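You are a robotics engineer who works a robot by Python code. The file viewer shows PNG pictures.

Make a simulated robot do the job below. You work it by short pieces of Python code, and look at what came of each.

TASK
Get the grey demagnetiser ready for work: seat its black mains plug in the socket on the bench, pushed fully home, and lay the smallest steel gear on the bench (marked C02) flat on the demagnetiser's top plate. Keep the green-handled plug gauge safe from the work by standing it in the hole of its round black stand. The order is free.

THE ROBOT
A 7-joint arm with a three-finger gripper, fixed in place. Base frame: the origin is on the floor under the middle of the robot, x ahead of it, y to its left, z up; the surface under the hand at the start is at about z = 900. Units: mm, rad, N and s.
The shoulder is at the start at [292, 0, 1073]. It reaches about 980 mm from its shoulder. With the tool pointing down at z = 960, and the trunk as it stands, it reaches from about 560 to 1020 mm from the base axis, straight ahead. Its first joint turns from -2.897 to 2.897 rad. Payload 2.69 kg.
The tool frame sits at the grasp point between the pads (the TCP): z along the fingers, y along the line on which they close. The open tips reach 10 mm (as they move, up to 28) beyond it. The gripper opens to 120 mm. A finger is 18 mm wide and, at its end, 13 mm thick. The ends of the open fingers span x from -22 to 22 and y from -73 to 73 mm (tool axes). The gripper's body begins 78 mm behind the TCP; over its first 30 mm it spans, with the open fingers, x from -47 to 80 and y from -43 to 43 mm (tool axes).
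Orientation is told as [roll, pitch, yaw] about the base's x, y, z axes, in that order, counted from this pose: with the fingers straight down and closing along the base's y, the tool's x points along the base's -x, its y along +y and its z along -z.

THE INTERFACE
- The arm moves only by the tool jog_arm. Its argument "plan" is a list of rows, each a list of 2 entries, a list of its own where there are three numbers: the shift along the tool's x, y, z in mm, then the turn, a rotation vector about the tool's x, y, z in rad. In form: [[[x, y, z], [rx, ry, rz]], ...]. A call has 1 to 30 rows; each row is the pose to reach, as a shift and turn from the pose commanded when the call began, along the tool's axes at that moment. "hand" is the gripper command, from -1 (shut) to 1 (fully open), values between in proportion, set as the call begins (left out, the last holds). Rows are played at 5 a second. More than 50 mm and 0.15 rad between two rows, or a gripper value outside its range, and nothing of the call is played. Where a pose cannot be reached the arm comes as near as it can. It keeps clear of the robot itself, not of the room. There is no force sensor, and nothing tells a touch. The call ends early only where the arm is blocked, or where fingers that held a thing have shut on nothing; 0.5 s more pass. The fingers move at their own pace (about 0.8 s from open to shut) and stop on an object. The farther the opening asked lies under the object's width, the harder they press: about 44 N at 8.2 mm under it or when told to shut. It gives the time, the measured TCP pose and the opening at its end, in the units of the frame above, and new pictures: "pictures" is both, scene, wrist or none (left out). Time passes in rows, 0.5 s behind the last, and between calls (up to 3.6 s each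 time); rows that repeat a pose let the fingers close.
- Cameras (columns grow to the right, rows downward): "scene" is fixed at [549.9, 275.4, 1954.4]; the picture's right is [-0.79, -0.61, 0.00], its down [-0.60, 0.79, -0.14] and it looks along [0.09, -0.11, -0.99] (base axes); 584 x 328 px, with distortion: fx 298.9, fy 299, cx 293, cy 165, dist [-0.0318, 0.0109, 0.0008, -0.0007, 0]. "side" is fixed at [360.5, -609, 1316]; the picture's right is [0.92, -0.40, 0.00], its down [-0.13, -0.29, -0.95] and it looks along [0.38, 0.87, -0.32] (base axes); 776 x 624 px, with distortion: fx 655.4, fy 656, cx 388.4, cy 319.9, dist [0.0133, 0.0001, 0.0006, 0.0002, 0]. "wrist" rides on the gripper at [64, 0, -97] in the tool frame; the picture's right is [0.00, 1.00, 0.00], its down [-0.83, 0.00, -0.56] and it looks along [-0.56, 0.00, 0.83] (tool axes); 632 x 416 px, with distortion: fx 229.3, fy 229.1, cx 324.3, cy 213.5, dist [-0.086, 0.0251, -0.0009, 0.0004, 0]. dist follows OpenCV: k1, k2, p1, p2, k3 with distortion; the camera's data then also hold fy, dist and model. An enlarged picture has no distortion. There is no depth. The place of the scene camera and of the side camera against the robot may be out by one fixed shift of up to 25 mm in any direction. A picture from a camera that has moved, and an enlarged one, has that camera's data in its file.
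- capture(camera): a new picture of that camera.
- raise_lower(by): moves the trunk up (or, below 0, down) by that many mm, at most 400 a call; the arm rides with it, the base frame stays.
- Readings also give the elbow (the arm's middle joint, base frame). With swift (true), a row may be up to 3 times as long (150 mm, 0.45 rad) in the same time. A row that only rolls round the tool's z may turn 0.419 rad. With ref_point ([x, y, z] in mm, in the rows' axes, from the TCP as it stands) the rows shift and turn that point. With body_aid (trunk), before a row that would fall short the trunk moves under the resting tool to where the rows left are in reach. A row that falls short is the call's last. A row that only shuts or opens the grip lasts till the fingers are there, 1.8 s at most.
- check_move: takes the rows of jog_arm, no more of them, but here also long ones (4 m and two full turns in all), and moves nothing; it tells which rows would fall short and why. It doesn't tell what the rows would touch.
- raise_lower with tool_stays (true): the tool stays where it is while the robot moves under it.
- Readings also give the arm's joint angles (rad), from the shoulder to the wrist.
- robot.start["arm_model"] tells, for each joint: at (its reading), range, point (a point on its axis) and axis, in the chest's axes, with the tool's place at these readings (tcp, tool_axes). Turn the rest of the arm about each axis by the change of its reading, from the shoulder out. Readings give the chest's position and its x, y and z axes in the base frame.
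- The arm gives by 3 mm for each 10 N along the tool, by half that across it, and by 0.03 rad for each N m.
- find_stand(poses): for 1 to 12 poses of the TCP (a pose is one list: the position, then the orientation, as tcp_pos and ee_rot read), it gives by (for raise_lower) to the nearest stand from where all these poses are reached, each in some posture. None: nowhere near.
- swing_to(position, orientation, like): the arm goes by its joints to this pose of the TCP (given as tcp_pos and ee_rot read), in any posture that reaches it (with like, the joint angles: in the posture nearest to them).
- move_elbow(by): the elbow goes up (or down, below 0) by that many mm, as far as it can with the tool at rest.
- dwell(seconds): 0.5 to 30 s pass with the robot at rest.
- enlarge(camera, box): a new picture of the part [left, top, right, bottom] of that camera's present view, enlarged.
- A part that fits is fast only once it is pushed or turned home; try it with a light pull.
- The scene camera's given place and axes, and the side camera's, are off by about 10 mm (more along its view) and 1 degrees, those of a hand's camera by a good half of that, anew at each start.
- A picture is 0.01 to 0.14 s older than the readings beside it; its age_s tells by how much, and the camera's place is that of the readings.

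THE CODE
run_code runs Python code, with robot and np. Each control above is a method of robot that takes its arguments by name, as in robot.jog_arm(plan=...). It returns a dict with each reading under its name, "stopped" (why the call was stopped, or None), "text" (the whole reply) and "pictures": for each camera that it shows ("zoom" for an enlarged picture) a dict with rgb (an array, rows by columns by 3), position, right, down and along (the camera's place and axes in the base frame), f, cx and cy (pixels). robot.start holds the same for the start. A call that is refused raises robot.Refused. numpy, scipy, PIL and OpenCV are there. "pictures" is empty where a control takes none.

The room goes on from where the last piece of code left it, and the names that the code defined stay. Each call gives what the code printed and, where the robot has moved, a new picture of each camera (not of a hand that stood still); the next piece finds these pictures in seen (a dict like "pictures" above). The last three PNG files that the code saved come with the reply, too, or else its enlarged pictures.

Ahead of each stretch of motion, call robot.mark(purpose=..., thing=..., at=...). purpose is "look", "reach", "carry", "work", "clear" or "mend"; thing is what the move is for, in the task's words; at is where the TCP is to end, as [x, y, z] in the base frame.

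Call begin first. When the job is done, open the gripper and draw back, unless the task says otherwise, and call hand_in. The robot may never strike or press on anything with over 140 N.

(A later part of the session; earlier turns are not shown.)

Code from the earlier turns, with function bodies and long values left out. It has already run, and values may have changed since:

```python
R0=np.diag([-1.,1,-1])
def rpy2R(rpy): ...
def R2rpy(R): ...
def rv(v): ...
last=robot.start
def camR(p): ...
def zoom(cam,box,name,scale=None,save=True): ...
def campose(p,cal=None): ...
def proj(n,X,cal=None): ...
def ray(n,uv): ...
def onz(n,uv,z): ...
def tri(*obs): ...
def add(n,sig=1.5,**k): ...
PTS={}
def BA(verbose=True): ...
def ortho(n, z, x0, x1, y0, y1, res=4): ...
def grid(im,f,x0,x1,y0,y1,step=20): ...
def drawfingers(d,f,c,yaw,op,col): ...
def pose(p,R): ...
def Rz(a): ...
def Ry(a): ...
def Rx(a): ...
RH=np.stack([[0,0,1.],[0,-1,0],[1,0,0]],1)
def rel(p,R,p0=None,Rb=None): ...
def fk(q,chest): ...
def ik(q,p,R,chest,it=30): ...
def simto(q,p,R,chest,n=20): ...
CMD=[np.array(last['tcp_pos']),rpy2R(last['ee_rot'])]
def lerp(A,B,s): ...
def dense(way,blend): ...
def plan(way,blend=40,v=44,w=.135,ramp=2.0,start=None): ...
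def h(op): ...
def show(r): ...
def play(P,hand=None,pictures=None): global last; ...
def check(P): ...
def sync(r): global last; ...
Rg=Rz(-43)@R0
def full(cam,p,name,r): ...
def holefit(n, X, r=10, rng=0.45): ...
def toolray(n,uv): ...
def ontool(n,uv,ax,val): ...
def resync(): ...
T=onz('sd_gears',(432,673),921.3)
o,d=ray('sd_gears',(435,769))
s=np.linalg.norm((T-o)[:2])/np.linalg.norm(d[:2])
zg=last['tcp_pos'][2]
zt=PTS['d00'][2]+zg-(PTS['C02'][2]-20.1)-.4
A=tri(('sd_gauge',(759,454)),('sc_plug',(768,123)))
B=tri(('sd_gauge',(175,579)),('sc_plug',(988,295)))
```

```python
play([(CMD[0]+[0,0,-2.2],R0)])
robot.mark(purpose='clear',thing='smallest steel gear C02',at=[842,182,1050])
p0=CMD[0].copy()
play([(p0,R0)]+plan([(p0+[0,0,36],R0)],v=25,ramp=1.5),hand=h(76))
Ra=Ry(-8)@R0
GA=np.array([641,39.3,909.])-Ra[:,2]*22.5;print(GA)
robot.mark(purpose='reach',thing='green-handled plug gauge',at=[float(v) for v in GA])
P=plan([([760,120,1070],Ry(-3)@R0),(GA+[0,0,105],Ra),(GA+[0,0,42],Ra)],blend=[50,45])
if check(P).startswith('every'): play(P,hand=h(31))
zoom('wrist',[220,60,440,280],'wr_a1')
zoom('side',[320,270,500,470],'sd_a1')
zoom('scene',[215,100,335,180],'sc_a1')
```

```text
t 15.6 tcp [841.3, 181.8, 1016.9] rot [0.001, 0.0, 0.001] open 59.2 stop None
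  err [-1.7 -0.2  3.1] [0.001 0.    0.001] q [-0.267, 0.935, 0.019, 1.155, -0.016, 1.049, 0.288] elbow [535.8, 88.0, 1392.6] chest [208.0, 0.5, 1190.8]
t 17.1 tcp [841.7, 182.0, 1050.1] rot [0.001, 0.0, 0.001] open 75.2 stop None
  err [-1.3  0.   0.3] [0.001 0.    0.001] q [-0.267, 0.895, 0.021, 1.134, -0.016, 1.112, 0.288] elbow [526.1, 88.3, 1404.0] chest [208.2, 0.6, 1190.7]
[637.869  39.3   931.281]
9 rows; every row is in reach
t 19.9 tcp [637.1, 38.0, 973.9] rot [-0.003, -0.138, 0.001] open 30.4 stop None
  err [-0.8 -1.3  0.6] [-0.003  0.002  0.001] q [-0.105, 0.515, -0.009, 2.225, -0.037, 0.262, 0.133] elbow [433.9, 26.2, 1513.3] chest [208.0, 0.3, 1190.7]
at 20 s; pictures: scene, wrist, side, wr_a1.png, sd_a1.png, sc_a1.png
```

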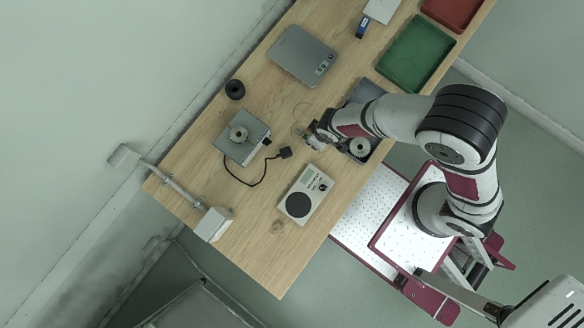

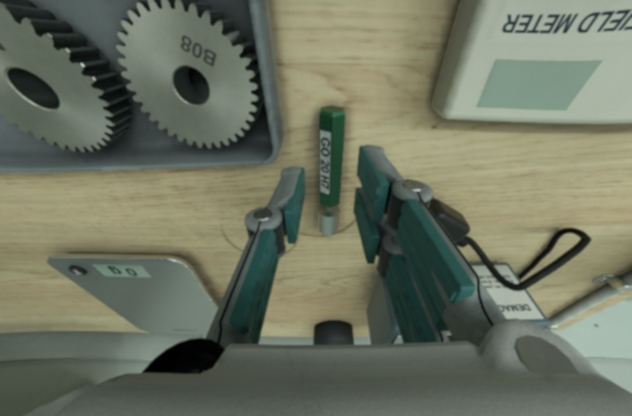

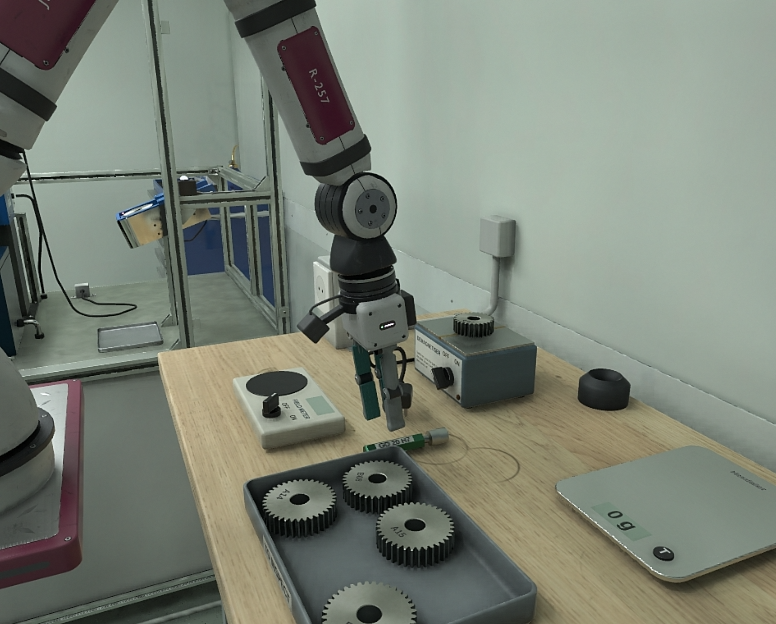

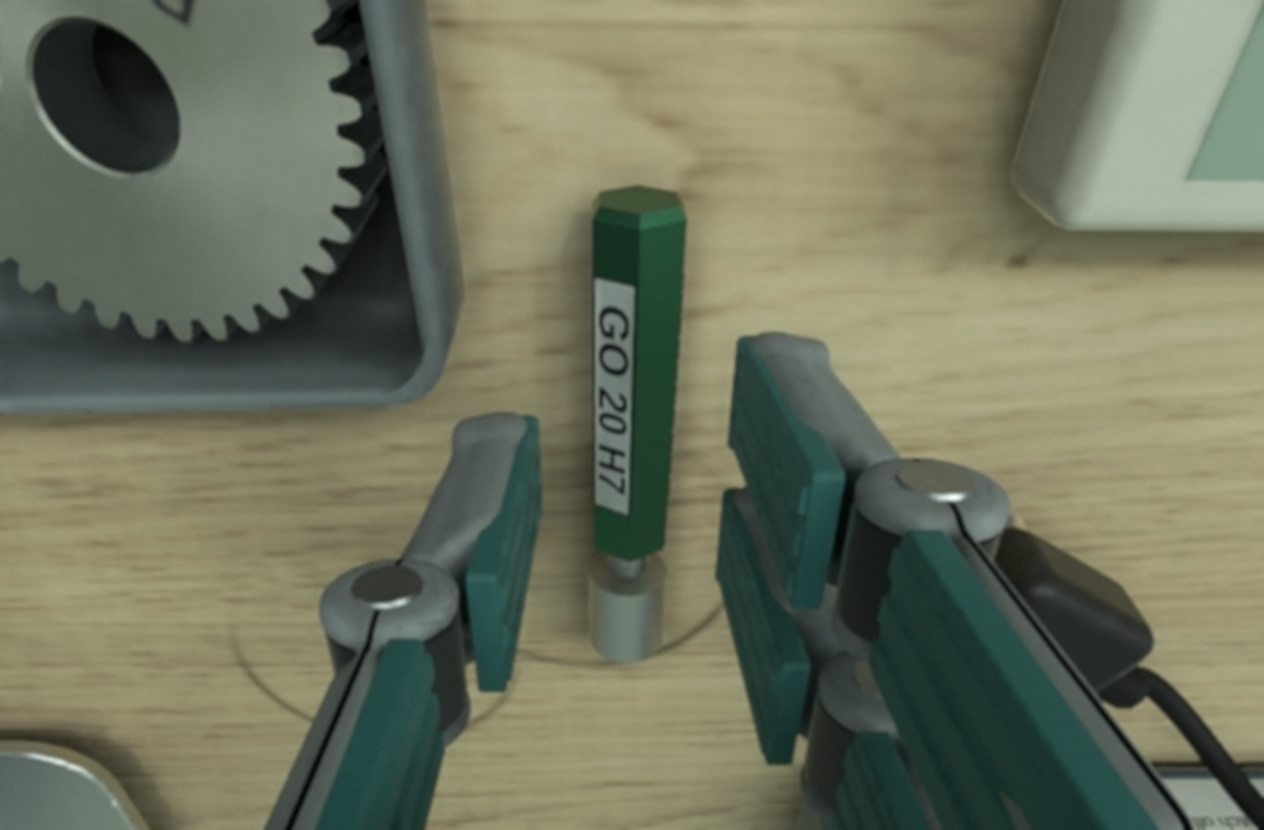

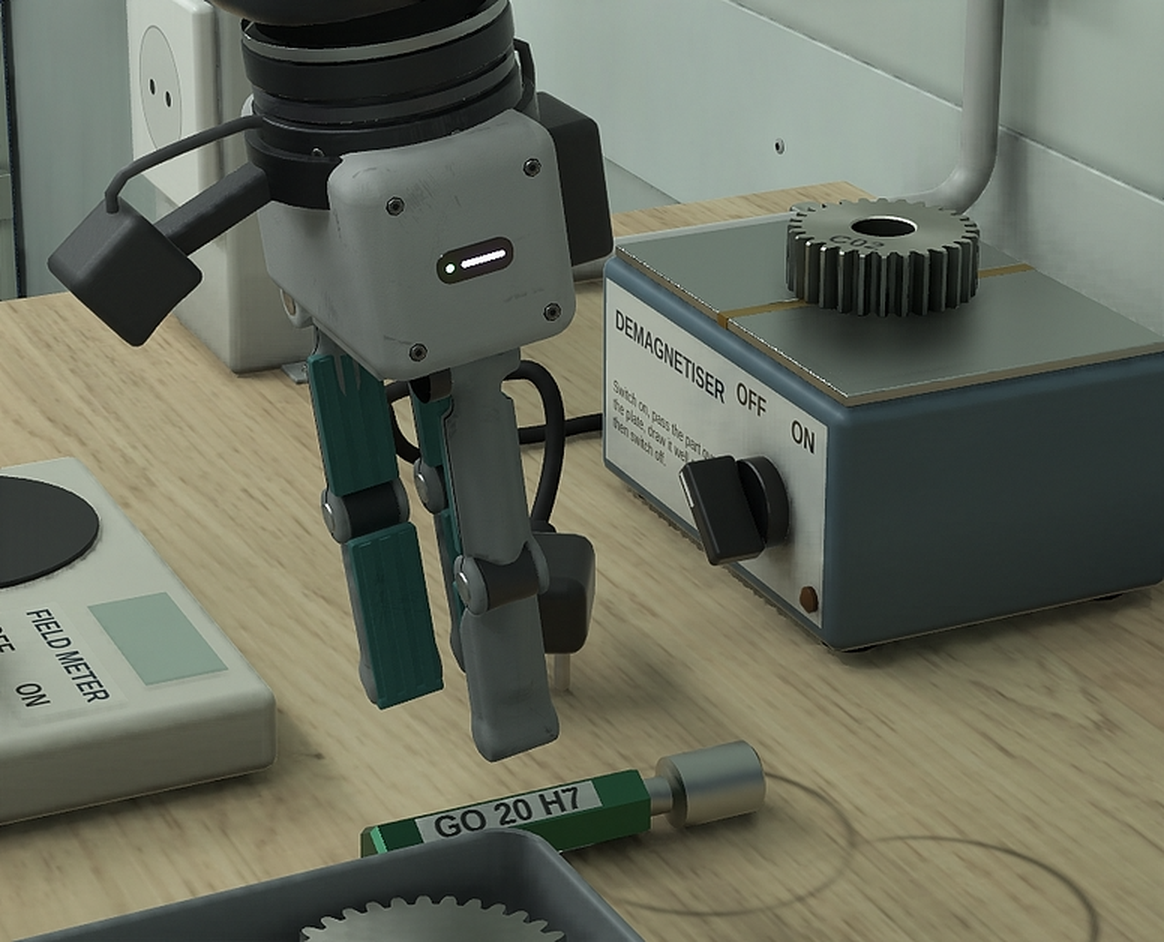

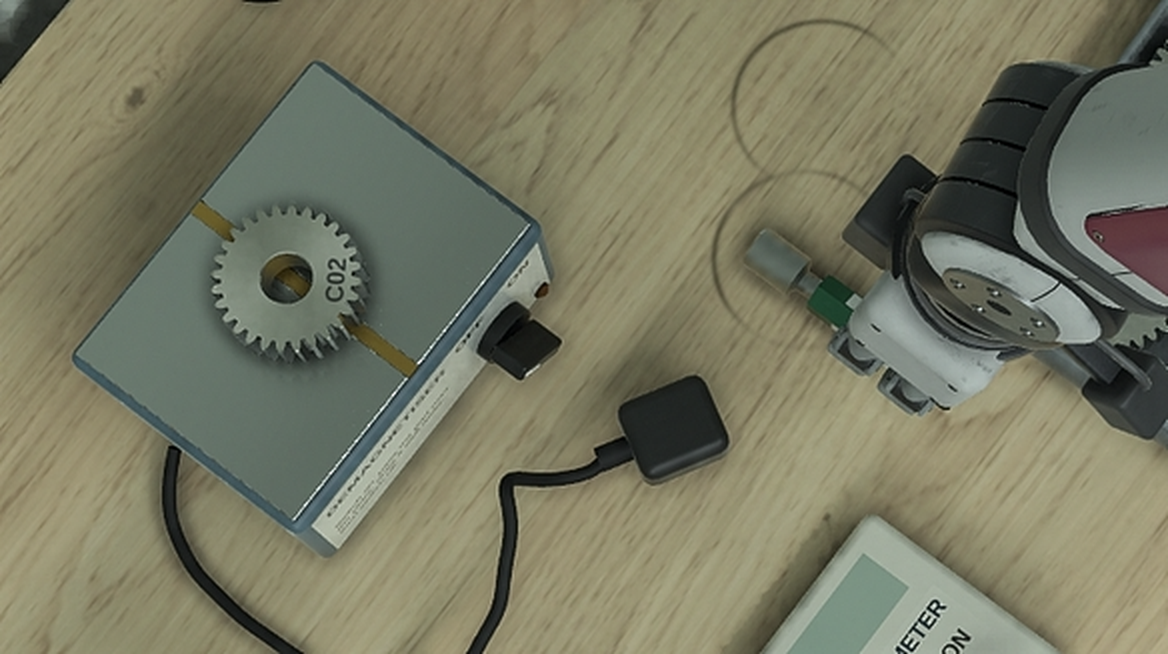

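```python
add('sd_a1',sig=2,T_s1=(418,352),T_s2=(552,312),T_s3=(395,206),T_s4=(532,167),knot=(316,756))
add('wr_a1',sig=3,knot=(1018,262),g0=(638,227),l0=(636,285),l1=(629,514))
add('sd_gauge',sig=2,knot=(46,423),g0=(175,579),l0=(260,566),l1=(656,478))
add('sc_plug',sig=2,knot=(774,497),l0=(954,267),l1=(803,159))
add('sd_a1',sig=2.5,T_a30=(383,709),T_b30=(442,689));add('wr_a1',sig=3,T_a30=(738,339),T_b30=(729,444))
BA(False)
for a in('knot','g0','l0','l1','T_a30','T_b30','stand','hn','hf'):print(a,PTS[a])
for uv in [(738,339),(729,444),(723,493),(717,577),(538,419),(542,512)]: print(ontool('wr_a1',uv,2,27.5))
print(onz('wr_a1',(630,560),919),onz('wr_a1',(625,655),915))
```

```text
knot [624.555 114.601 899.373]
g0 [611.964  38.802 918.717]
l0 [622.338  38.653 918.054]
l1 [672.647  38.943 917.907]
T_a30 [21.173 15.536 27.931]
T_b30 [ 4.14  15.651 27.961]
stand [984.819  52.944 938.516]
hn [691.617 440.742 999.253]
hf [691.611 459.866 999.263]
[21.352 15.466 27.5  ]
[ 4.214 15.575 27.5  ]
[-4.716 15.329 27.5  ]
[-21.674  15.632  27.5  ]
[  8.487 -15.208  27.5  ]
[ -8.36  -15.256  27.5  ]
[684.272  39.168 919.   ] [719.625  38.799 915.   ]
at 20 s; pictures: none, as the robot has not moved
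```

```python
GA[1]=39.5
play(plan([(GA,Ra)],v=15,ramp=1.5))
if abs(last['tcp_pos'][2]-931.5)<1.6 and not last['stopped']: play([tuple(CMD)],hand=-1)
zoom('wrist',[220,60,440,280],'wr_a2')
zoom('side',[340,370,470,480],'sd_a2')
def sim(P,every=2):
    q=np.array(last['joint angles']);ch=np.array(last['chest position'])
    for i,(p,R) in enumerate(P):
        q0=q.copy();q,m=simto(q,p,R,ch,n=4);ps=fk(q,ch)[2]
        if i%every==0 or i==len(P)-1: print(i,p.round(),'z',R[:,2].round(2),'q',q.round(2),'dq',np.abs(q-q0).max().round(2),'wrist',ps[5].round(),'elb',ps[3].round())
ST=PTS['stand'].copy()
for az in (30,40):
    Rs=Rz(az)@Ry(8)@RH;S=np.r_[ST[:2],1045]-22.5*Rs[:,2]
    P=plan([(GA+[0,0,110],Ra),(S+[-60,-20,45],Rs),(S,Rs)],blend=[50,40]);check(P);sim(P,3)
```

```text
t 21.2 tcp [636.6, 40.0, 931.4] rot [-0.001, -0.136, 0.001] open 30.4 stop None
  err [-1.3  0.5  0.1] [-0.001  0.004  0.001] q [-0.112, 0.625, -0.014, 2.22, -0.037, 0.159, 0.136] elbow [464.3, 30.9, 1487.9] chest [207.4, -0.5, 1190.5]
t 21.8 tcp [636.5, 40.2, 931.0] rot [0.008, -0.142, -0.001] open 19.1 stop None
  err [-1.4  0.7 -0.3] [ 0.008 -0.002  0.   ] q [-0.098, 0.625, -0.002, 2.225, -0.037, 0.15, 0.131] elbow [467.8, 24.3, 1485.8] chest [207.6, -0.4, 1190.4]
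26 rows; every row is in reach
0 [638.  40. 942.] z [ 0.14  0.   -0.99] q [-0.11  0.6  -0.01  2.22 -0.04  0.18  0.14] dq 0.03 wrist [ 605.   40. 1175.] elb [ 459.   27. 1493.]
3 [ 654.   38. 1036.] z [ 0.11  0.1  -0.99] q [0.06 0.42 0.11 2.13 0.12 0.48 0.06] dq 0.12 wrist [ 628.   14. 1268.] elb [ 401.   -7. 1534.]
6 [ 692.   36. 1052.] z [ 0.1   0.34 -0.93] q [0.28 0.5  0.23 1.99 0.42 0.63 0.01] dq 0.09 wrist [ 668.  -44. 1272.] elb [ 420.  -52. 1519.]
9 [ 730.   33. 1059.] z [ 0.16  0.55 -0.82] q [0.43 0.6  0.31 1.89 0.68 0.73 0.03] dq 0.08 wrist [ 692.  -95. 1253.] elb [ 440.  -94. 1495.]
12 [ 768.   31. 1067.] z [ 0.28  0.69 -0.67] q [0.54 0.7  0.38 1.83 0.93 0.77 0.08] dq 0.08 wrist [ 703. -132. 1224.] elb [ 454. -132. 1469.]
15 [ 806.   28. 1074.] z [ 0.43  0.75 -0.49] q [0.63 0.79 0.46 1.81 1.2  0.76 0.12] dq 0.1 wrist [ 704. -149. 1190.] elb [ 462. -165. 1443.]
18 [ 844.   26. 1081.] z [ 0.61  0.72 -0.33] q [0.7  0.88 0.57 1.82 1.54 0.72 0.09] dq 0.12 wrist [ 701. -144. 1158.] elb [ 469. -192. 1415.]
21 [ 884.   24. 1087.] z [ 0.77  0.6  -0.19] q [ 0.71  0.96  0.65  1.83  1.97  0.71 -0.01] dq 0.15 wrist [ 702. -118. 1133.] elb [ 480. -204. 1390.]
24 [ 957.   39. 1054.] z [ 0.86  0.5  -0.14] q [ 0.58  1.13  0.66  1.63  2.23  0.7  -0.04] dq 0.1 wrist [ 755.  -77. 1087.] elb [ 527. -183. 1330.]
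25 [ 966.   42. 1048.] z [ 0.86  0.5  -0.14] q [ 0.57  1.16  0.66  1.6   2.22  0.69 -0.03] dq 0.04 wrist [ 764.  -75. 1081.] elb [ 533. -180. 1322.]
25 rows; every row is in reach
0 [638.  40. 942.] z [ 0.14  0.   -0.99] q [-0.11  0.6  -0.01  2.22 -0.04  0.18  0.14] dq 0.03 wrist [ 605.   40. 1175.] elb [ 459.   27. 1493.]
3 [ 655.   38. 1037.] z [ 0.1   0.1  -0.99] q [0.05 0.42 0.1  2.12 0.12 0.5  0.07] dq 0.12 wrist [ 631.   14. 1269.] elb [ 403.   -7. 1534.]
6 [ 696.   35. 1052.] z [ 0.07  0.34 -0.94] q [0.26 0.51 0.21 1.95 0.4  0.69 0.03] dq 0.09 wrist [ 680.  -46. 1273.] elb [ 427.  -51. 1515.]
9 [ 736.   32. 1060.] z [ 0.1   0.56 -0.82] q [0.39 0.63 0.26 1.81 0.64 0.82 0.08] dq 0.08 wrist [ 711. -100. 1253.] elb [ 451.  -91. 1487.]
12 [ 776.   29. 1068.] z [ 0.21  0.72 -0.66] q [0.49 0.74 0.32 1.73 0.87 0.9  0.17] dq 0.08 wrist [ 728. -141. 1223.] elb [ 468. -126. 1458.]
15 [ 816.   26. 1076.] z [ 0.36  0.8  -0.48] q [0.57 0.83 0.38 1.69 1.11 0.9  0.27] dq 0.08 wrist [ 732. -163. 1189.] elb [ 479. -157. 1430.]
18 [ 856.   23. 1083.] z [ 0.54  0.79 -0.31] q [0.63 0.91 0.47 1.69 1.4  0.86 0.32] dq 0.1 wrist [ 730. -163. 1156.] elb [ 485. -181. 1405.]
21 [ 903.   22. 1086.] z [ 0.71  0.68 -0.17] q [0.65 1.   0.57 1.69 1.75 0.79 0.3 ] dq 0.13 wrist [ 735. -139. 1126.] elb [ 497. -194. 1376.]
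24 [ 968.   39. 1048.] z [ 0.76  0.64 -0.14] q [0.54 1.17 0.57 1.46 1.81 0.73 0.35] dq 0.04 wrist [ 789. -111. 1081.] elb [ 537. -176. 1315.]
at 22 s; pictures: scene, wrist, side, wr_a2.png, sd_a2.png
```

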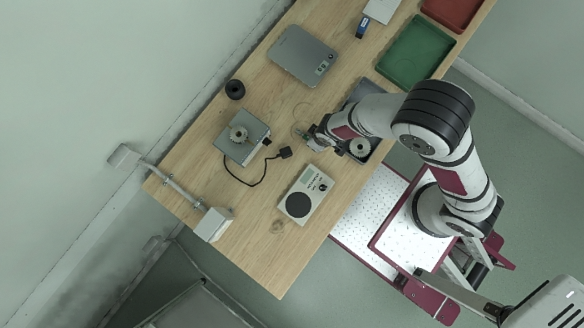

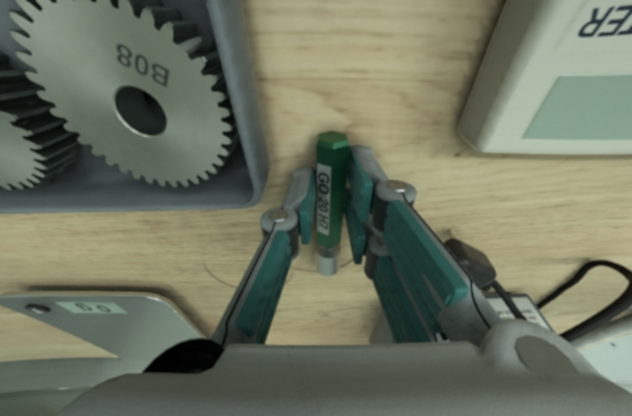

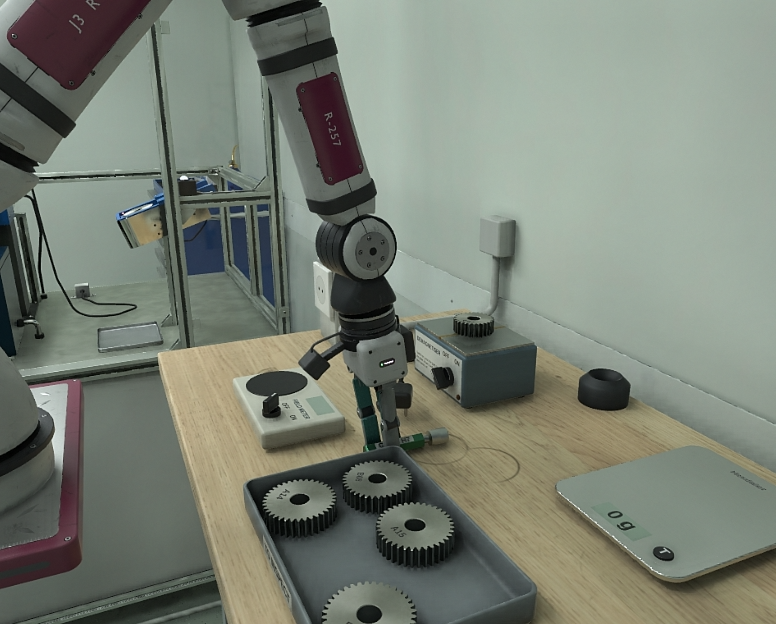

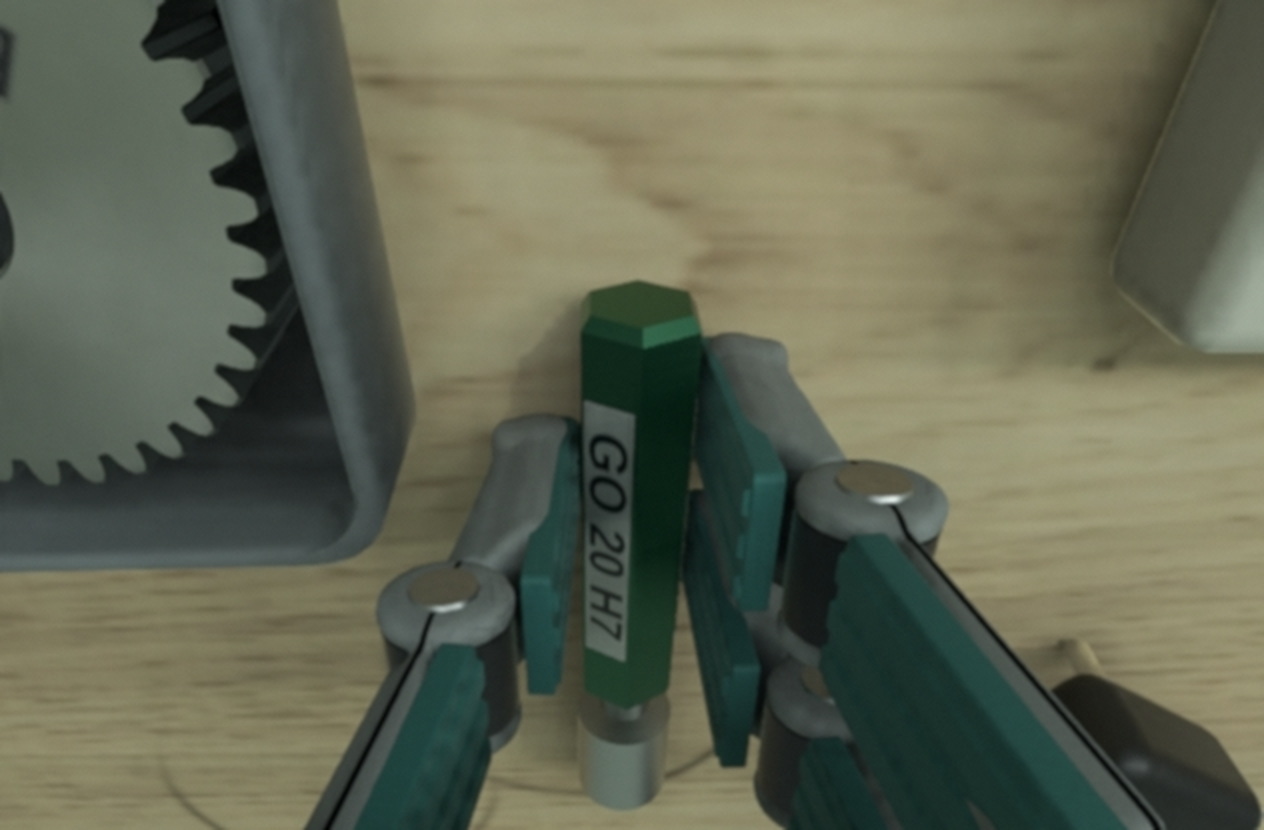

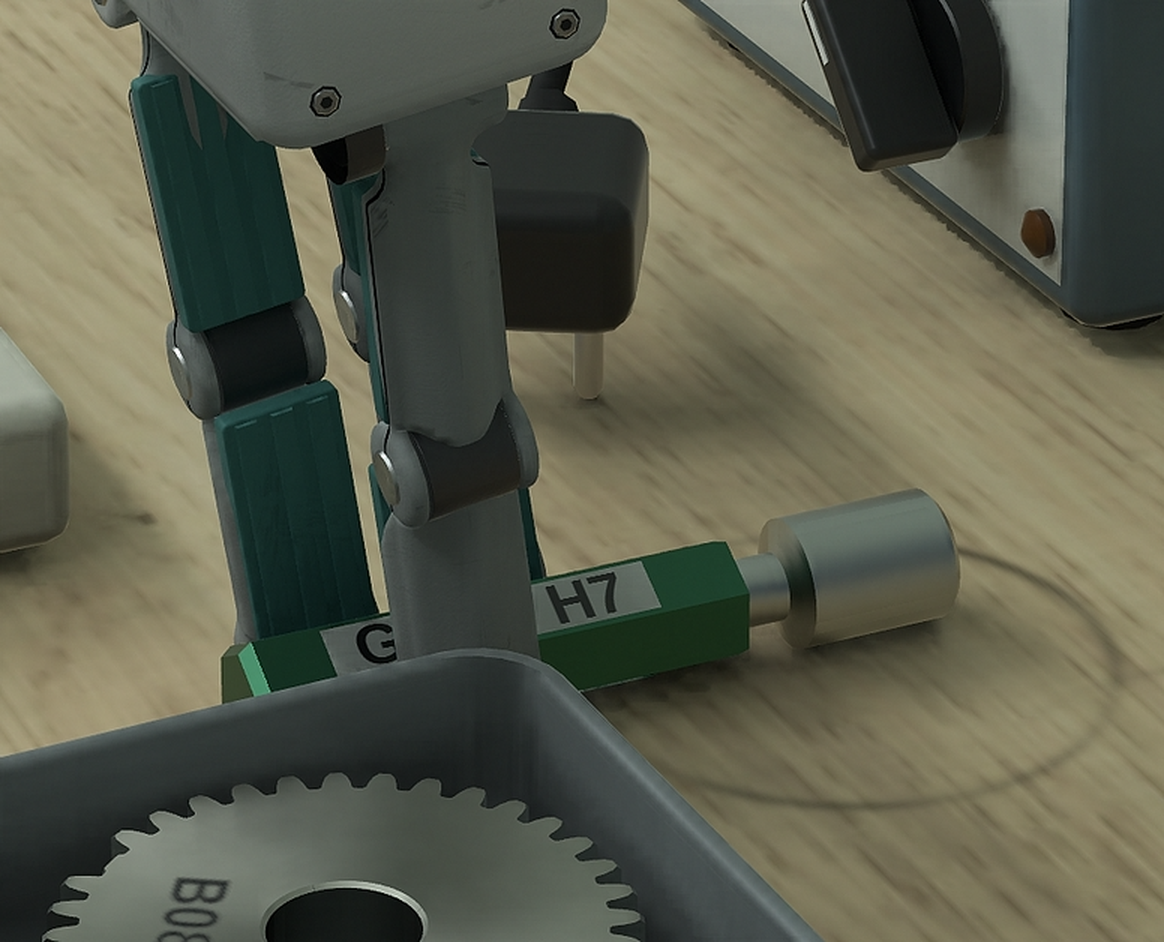

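```python
add('wr_a2',sig=3,knot=(1105,364));add('sd_a2',sig=3,T_s1=(325,101),T_s2=(565,24))
def T_now(): return np.array(last['tcp_pos']),rpy2R(last['ee_rot'])
tp,tR=T_now()
tip_t=tR.T@(np.array([721,39.5,909])-tp);tip_t[1]=0;print(tip_t)
Rs=Rz(35)@Ry(8)@RH
S=np.r_[ST[:2],950]-Rs@tip_t;print(S)
P=plan([(GA+[0,0,110],Ra),(S+[-40,-15,45],Rs),(S,Rs)],blend=[50,30])
t=check(P+[(S-[0,0,52],Rs)])
robot.mark(purpose='carry',thing='green-handled plug gauge',at=[float(v) for v in S-[0,0,46]])
if t.startswith('every'): play(P)
zoom('wrist',[220,90,440,330],'wr_s1')
zoom('side',[520,250,700,420],'sd_s1')
zoom('scene',[185,45,305,115],'sc_s1')
```

```text
[-80.537   0.     33.731]
[ 966.639   40.214 1034.447]
26 rows; every row is in reach
t 23.4 tcp [676.6, 39.6, 1046.2] rot [0.244, -0.025, -0.282] open 0.0 stop stopped in row 6: the held thing left the tool; the commanded pose is now the measured one
  err [-290.    -0.6   11.8] [-1.617 -0.507  1.611] q [0.178, 0.454, 0.18, 2.037, 0.276, 0.586, 0.033] elbow [410.2, -31.4, 1525.4] chest [207.6, -0.5, 1190.4]
time_s: 23.4
tcp_pos: [676.6, 39.6, 1046.2]
ee_rot: [0.244, -0.025, -0.282]
opening: 0.0
joint angles: [0.178, 0.454, 0.18, 2.037, 0.276, 0.586, 0.033]
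elbow: [410.2, -31.4, 1525.4]
joints allow a turn about the tool's z of: [3.665, -4.189]
trunk travel left (down, up): [-488.0, 98.0]
chest position: [207.6, -0.5, 1190.4]
chest axes: [[1.0, 0.0001, -0.0006], [-0.0001, 1.0, -0.0002], [0.0006, 0.0002, 1.0]]
stopped in row 6: the held thing left the tool; the commanded pose is now the measured one
at 23 s; pictures: scene, wrist, side, wr_s1.png, sd_s1.png, sc_s1.png
```

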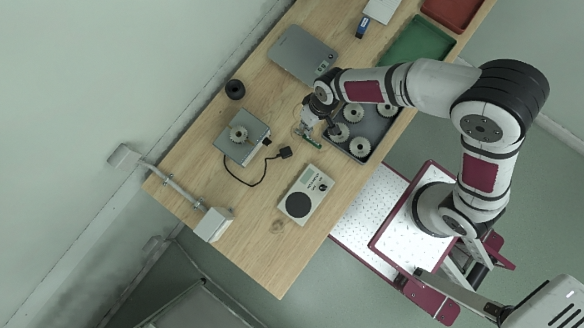

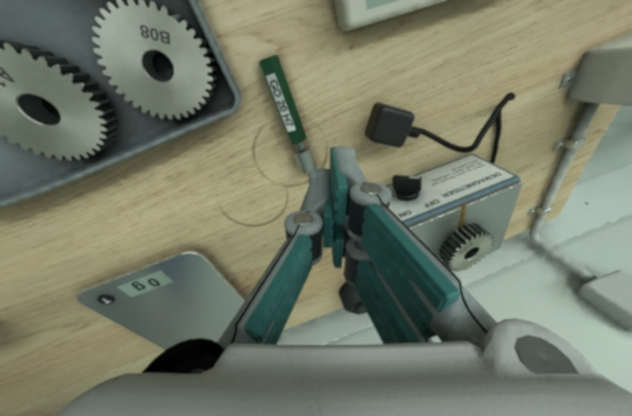

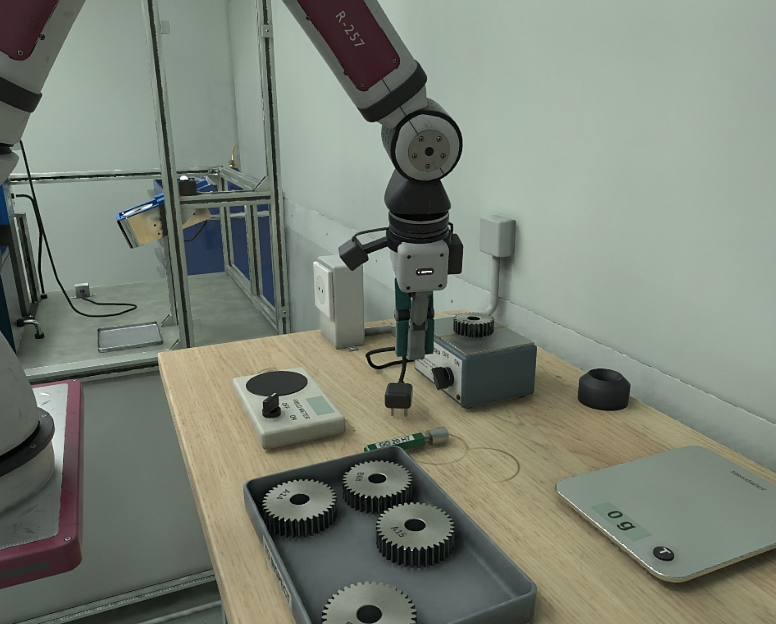

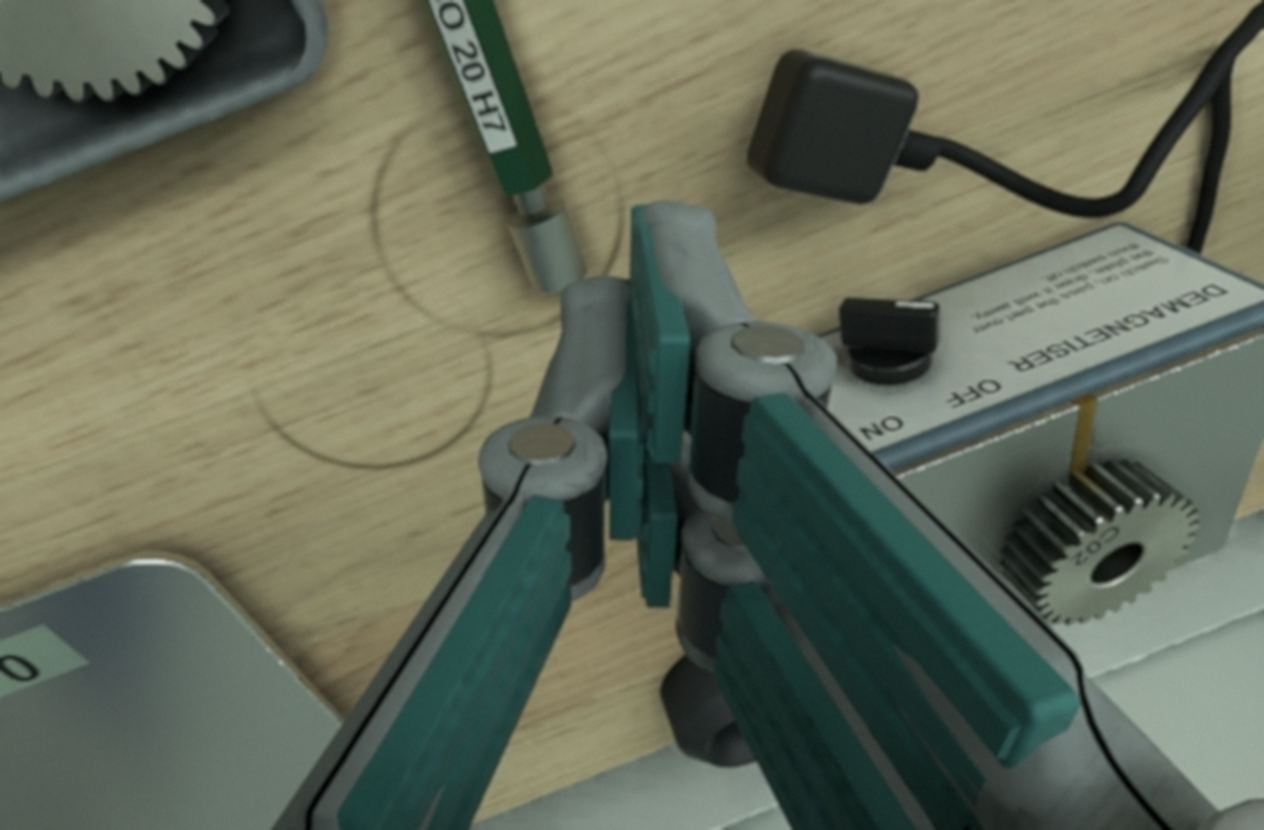

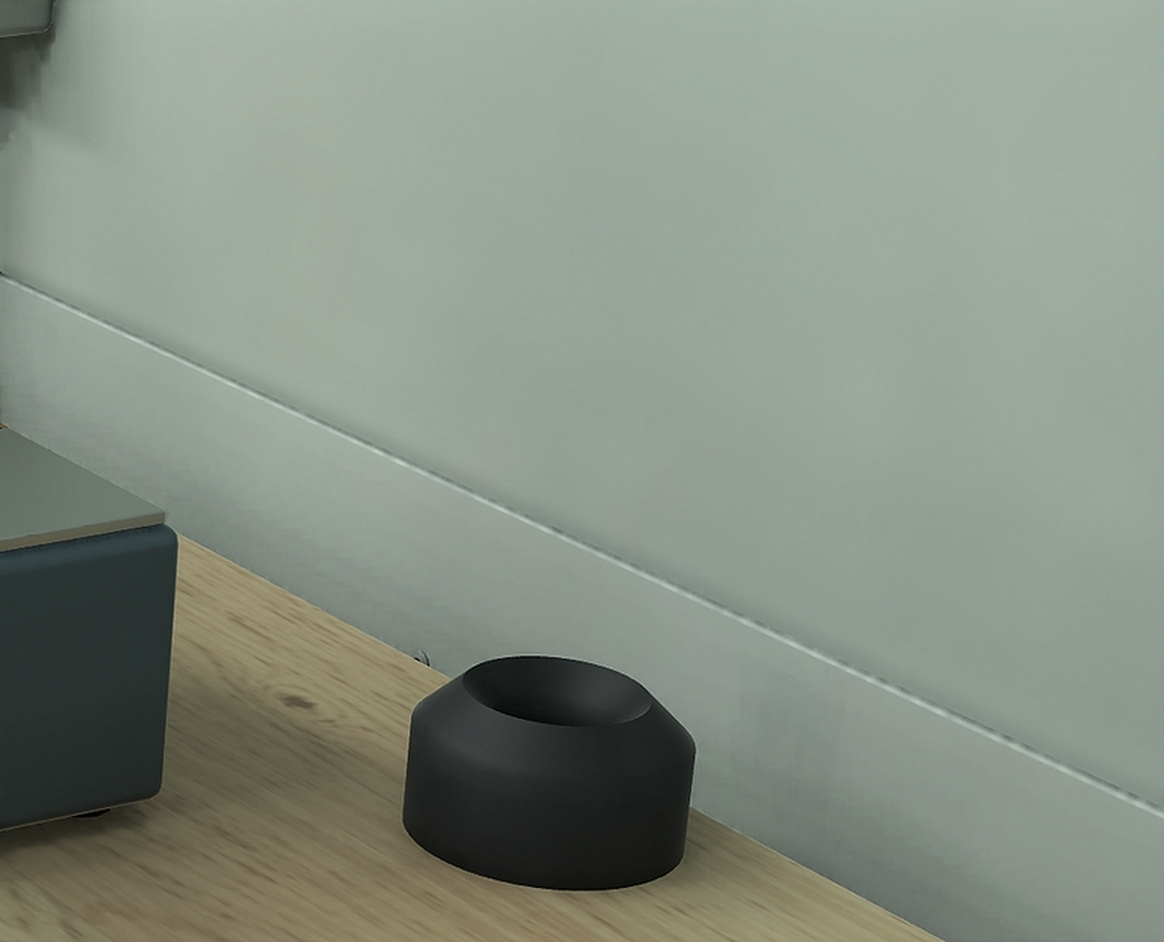

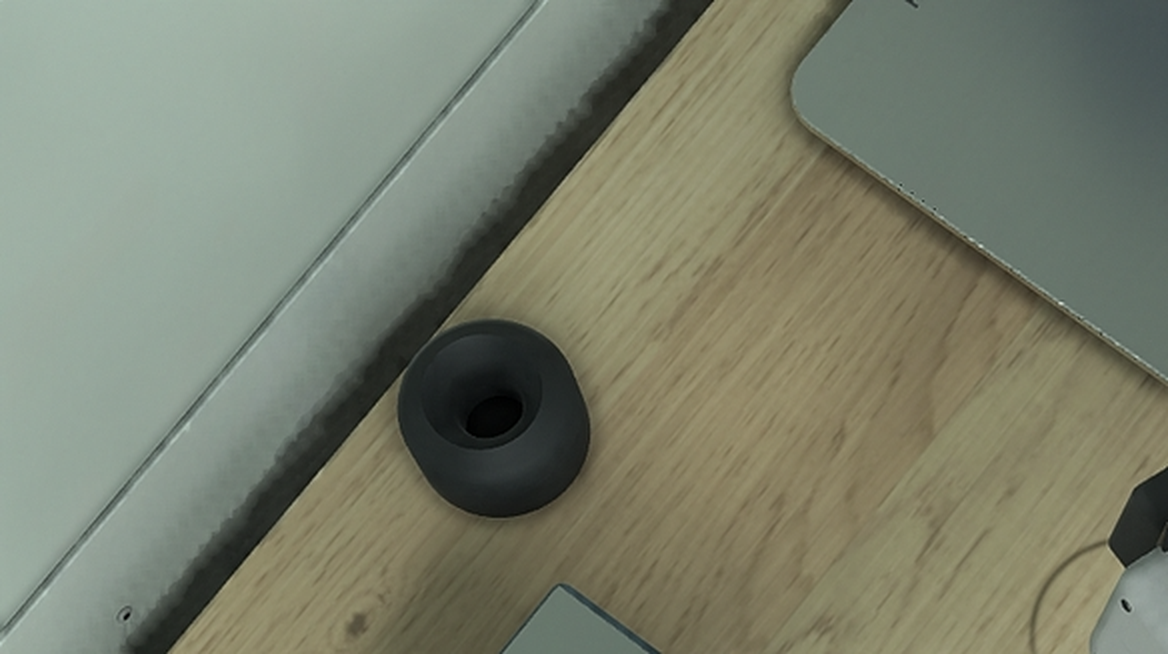

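```python
zoom('side',[350,400,460,470],'sd_gauge2')
zoom('wrist',[220,40,360,190],'wr_gauge2')
zoom('scene',[275,115,335,160],'sc_gauge2')
for n in('sd_gauge2','wr_gauge2','sc_gauge2'): print([proj(n,PTS[a]).round() for a in('g0','l0','l1','knot')])
```

```text
[array([175., 579.]), array([260., 566.]), array([656., 478.]), array([ 46., 423.])]
[array([526., 108.]), array([552., 188.]), array([664., 506.]), array([970.,  51.])]
[array([815., 468.]), array([780., 443.]), array([611., 320.]), array([580., 699.])]
at 23 s; pictures: sd_gauge2.png, wr_gauge2.png, sc_gauge2.png
```

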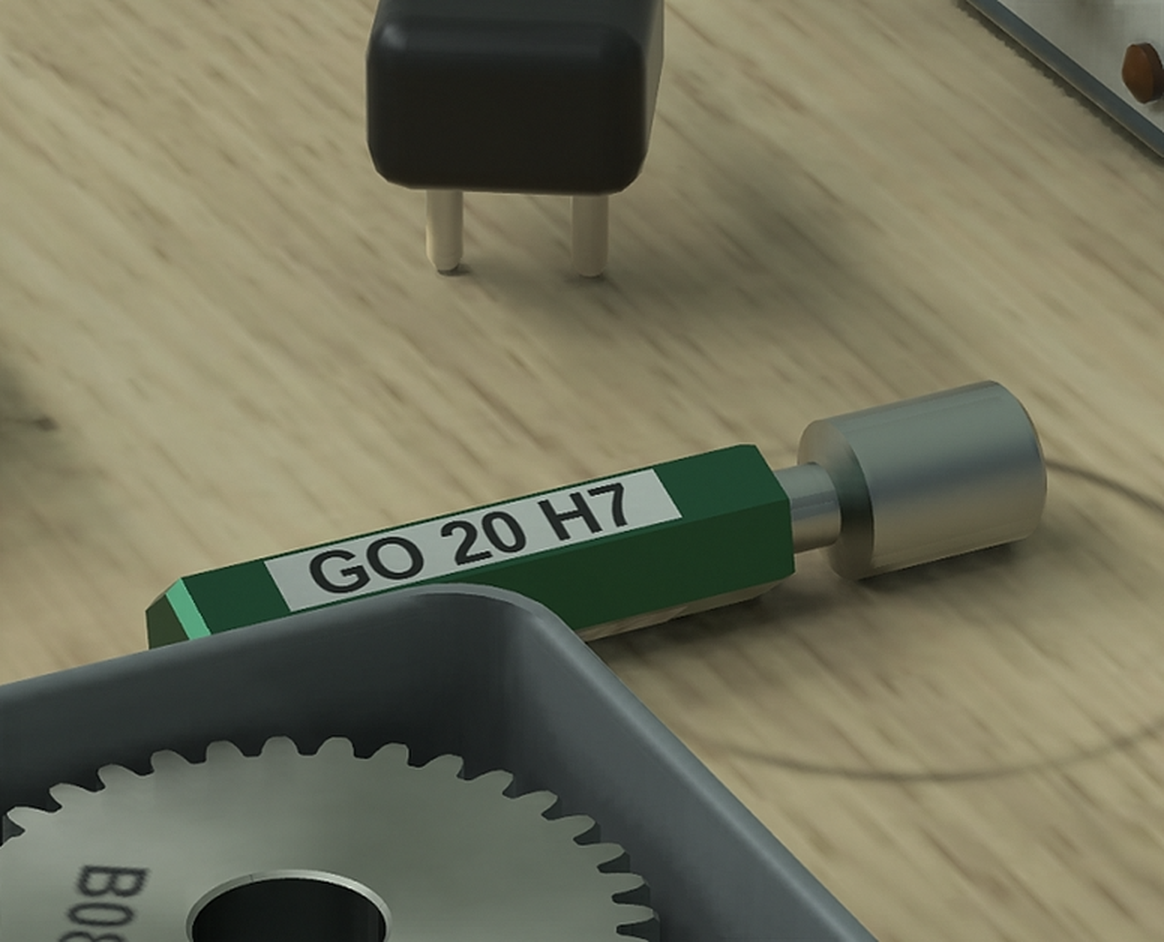

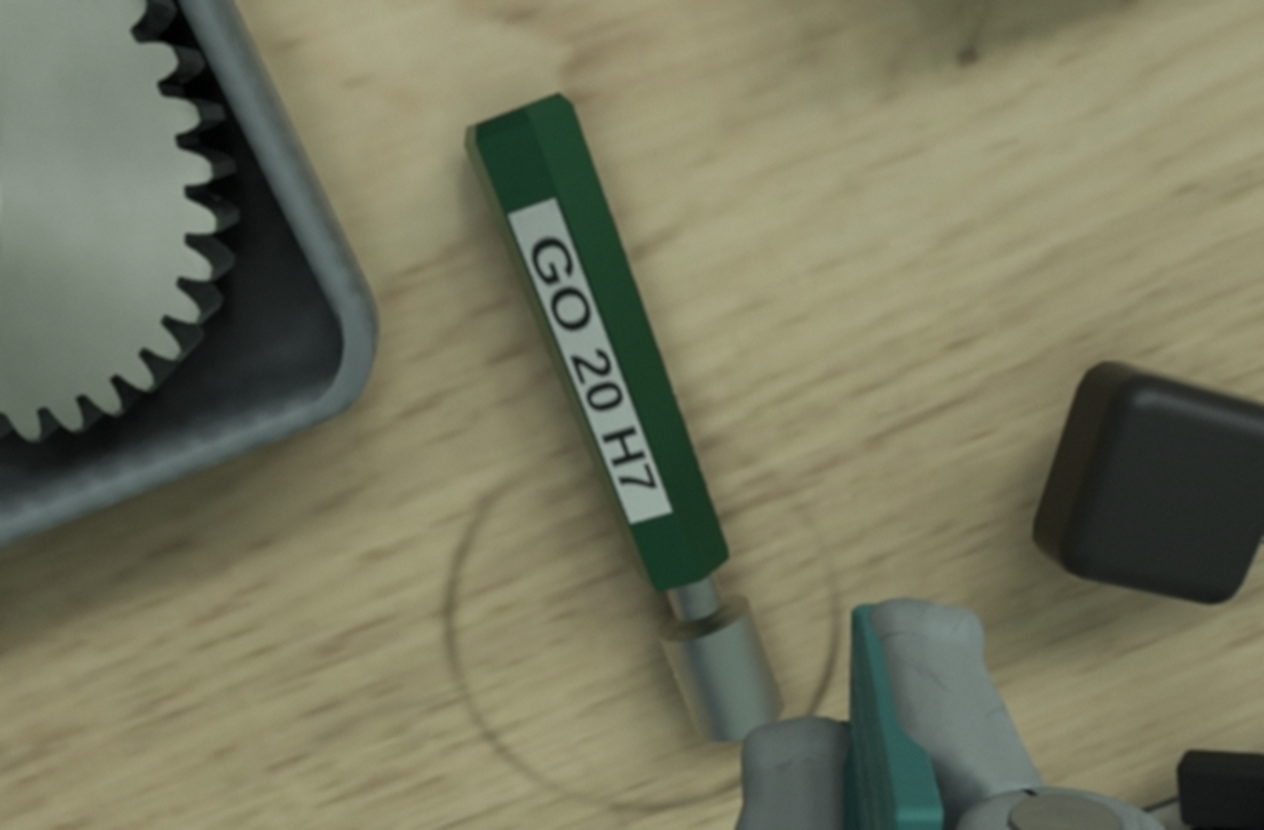

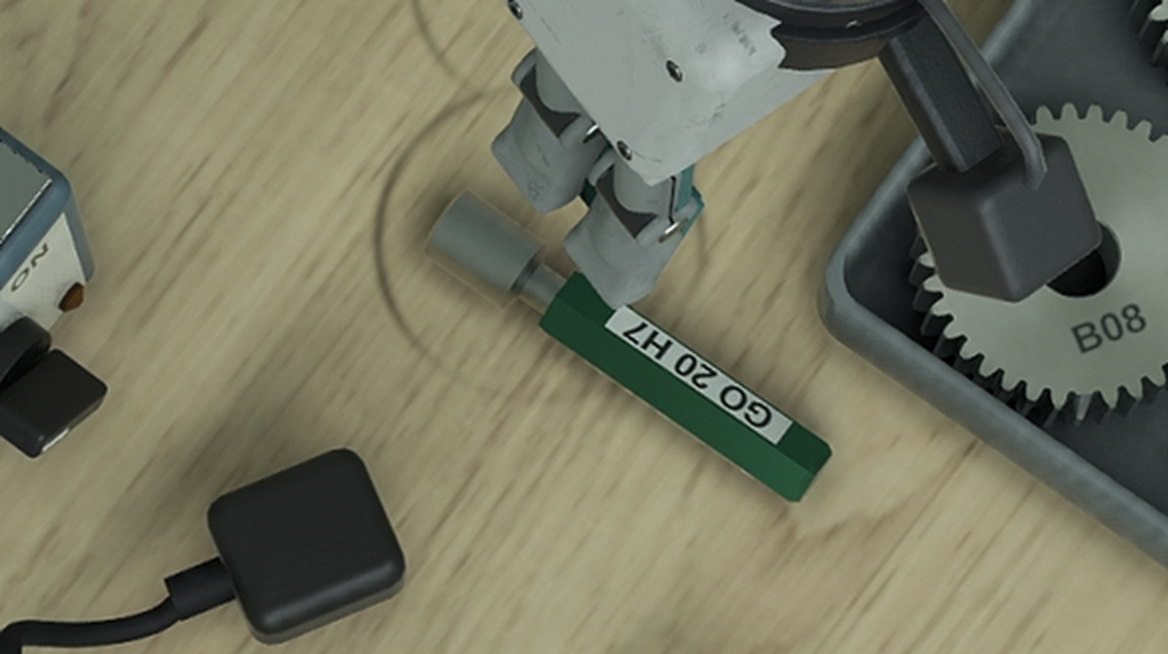

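```python
add('wr_gauge2',sig=4,knot=(967,56))
print(tri(('sd_gauge2',(264,560)),('wr_gauge2',(556,198)),('sc_gauge2',(779,444))),tri(('sd_gauge2',(653,469)),('wr_gauge2',(671,513)),('sc_gauge2',(605,324))))
print('neck',tri(('sd_gauge2',(805,508)),('wr_gauge2',(692,592)),('sc_gauge2',(540,288))))
print('end',onz('wr_gauge2',(519,122),909),onz('sc_gauge2',(812,472),909))
print('scale',[onz('wr_0',uv,917).round() for uv in[(160,552),(355,552),(345,735)]])
print('scale z',tri(('sd_f0',(664,553)),('wr_0',(189,578))))
print('head bottom',ray('sd_gauge2',(940,558)))
o,d=ray('sd_gauge2',(940,558));o2,d2=ray('sd_gauge2',(915,398))
for o_,d_ in((o,d),(o2,d2)): print(o_+d_*(39.3-o_[1])/d_[1])
GA=np.array([656,39.3,928.5])
robot.mark(purpose='mend',thing='green-handled plug gauge',at=[float(v) for v in GA])
P=plan([(GA+[0,0,62],R0),(GA+[0,0,30],R0)],blend=20,v=35)
if check(P).startswith('every'): play(P,hand=h(33))
```

```text
(array([623.018,  38.967, 918.449]), [0.08, 0.7, 0.71]) (array([673.392,  40.29 , 918.336]), [0.39, 0.84, 0.5])
neck (array([692.531,  39.997, 908.636]), [0.44, 0.91, 0.94])
end [613.438  37.578 909.   ] [612.583  37.86  909.   ]
scale [array([ 760., -278.,  917.]), array([ 760., -119.,  917.]), array([ 977., -115.,  917.])]
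scale z (array([ 786.143, -256.299,  916.752]), [0.14, 0.14])
head bottom (array([ 357.642, -616.326, 1308.532]), array([ 0.415,  0.771, -0.482]))
[710.736  39.3   898.53 ]
[706.996  39.3   920.745]
6 rows; every row is in reach
t 25.0 tcp [656.1, 38.7, 959.6] rot [-0.002, -0.001, -0.003] open 32.9 stop None
  err [ 0.1 -0.6  1.1] [-0.002 -0.001 -0.003] q [-0.068, 0.616, 0.024, 2.059, -0.037, 0.466, 0.12] elbow [462.8, 17.9, 1489.1] chest [207.7, -0.5, 1190.4]
at 25 s; pictures: scene, wrist, side
```

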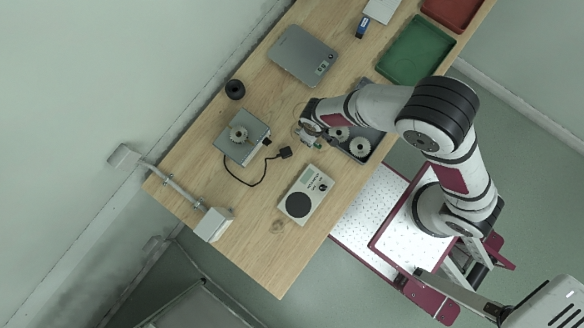

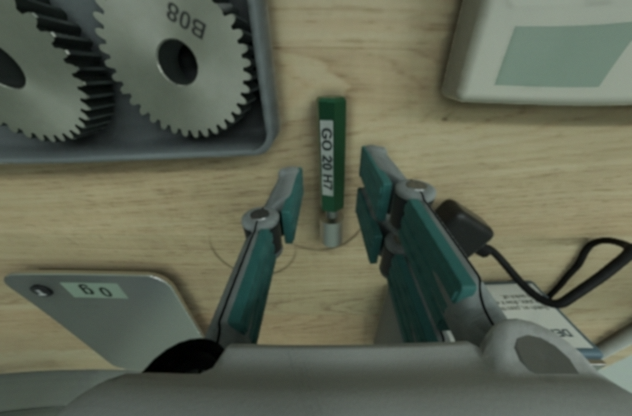

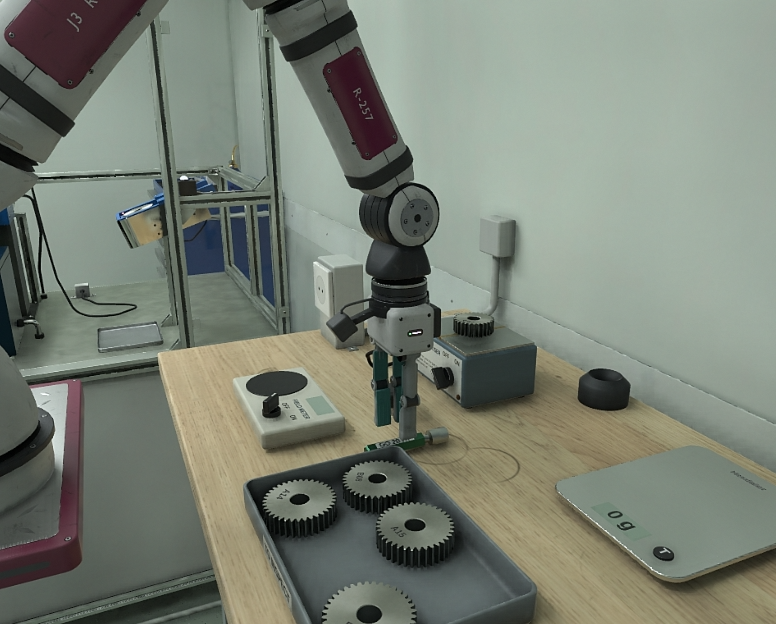

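```python
Rb=Rz(1.5)@R0;GA=np.array([656.5,39.3,927.3])
play(plan([(GA,Rb)],v=13,ramp=1.5))
zoom('side',[360,400,450,470],'sd_a3')
zoom('wrist',[250,100,410,260],'wr_a3')
```

```text
t 26.1 tcp [655.1, 39.6, 929.4] rot [0.003, -0.001, 0.022] open 32.9 stop None
  err [-1.4  0.3  2.1] [ 0.003 -0.001 -0.004] q [-0.061, 0.686, 0.03, 2.056, -0.045, 0.398, 0.101] elbow [484.7, 16.4, 1472.3] chest [207.5, -0.5, 1190.4]
at 26 s; pictures: scene, wrist, side, sd_a3.png, wr_a3.png
```

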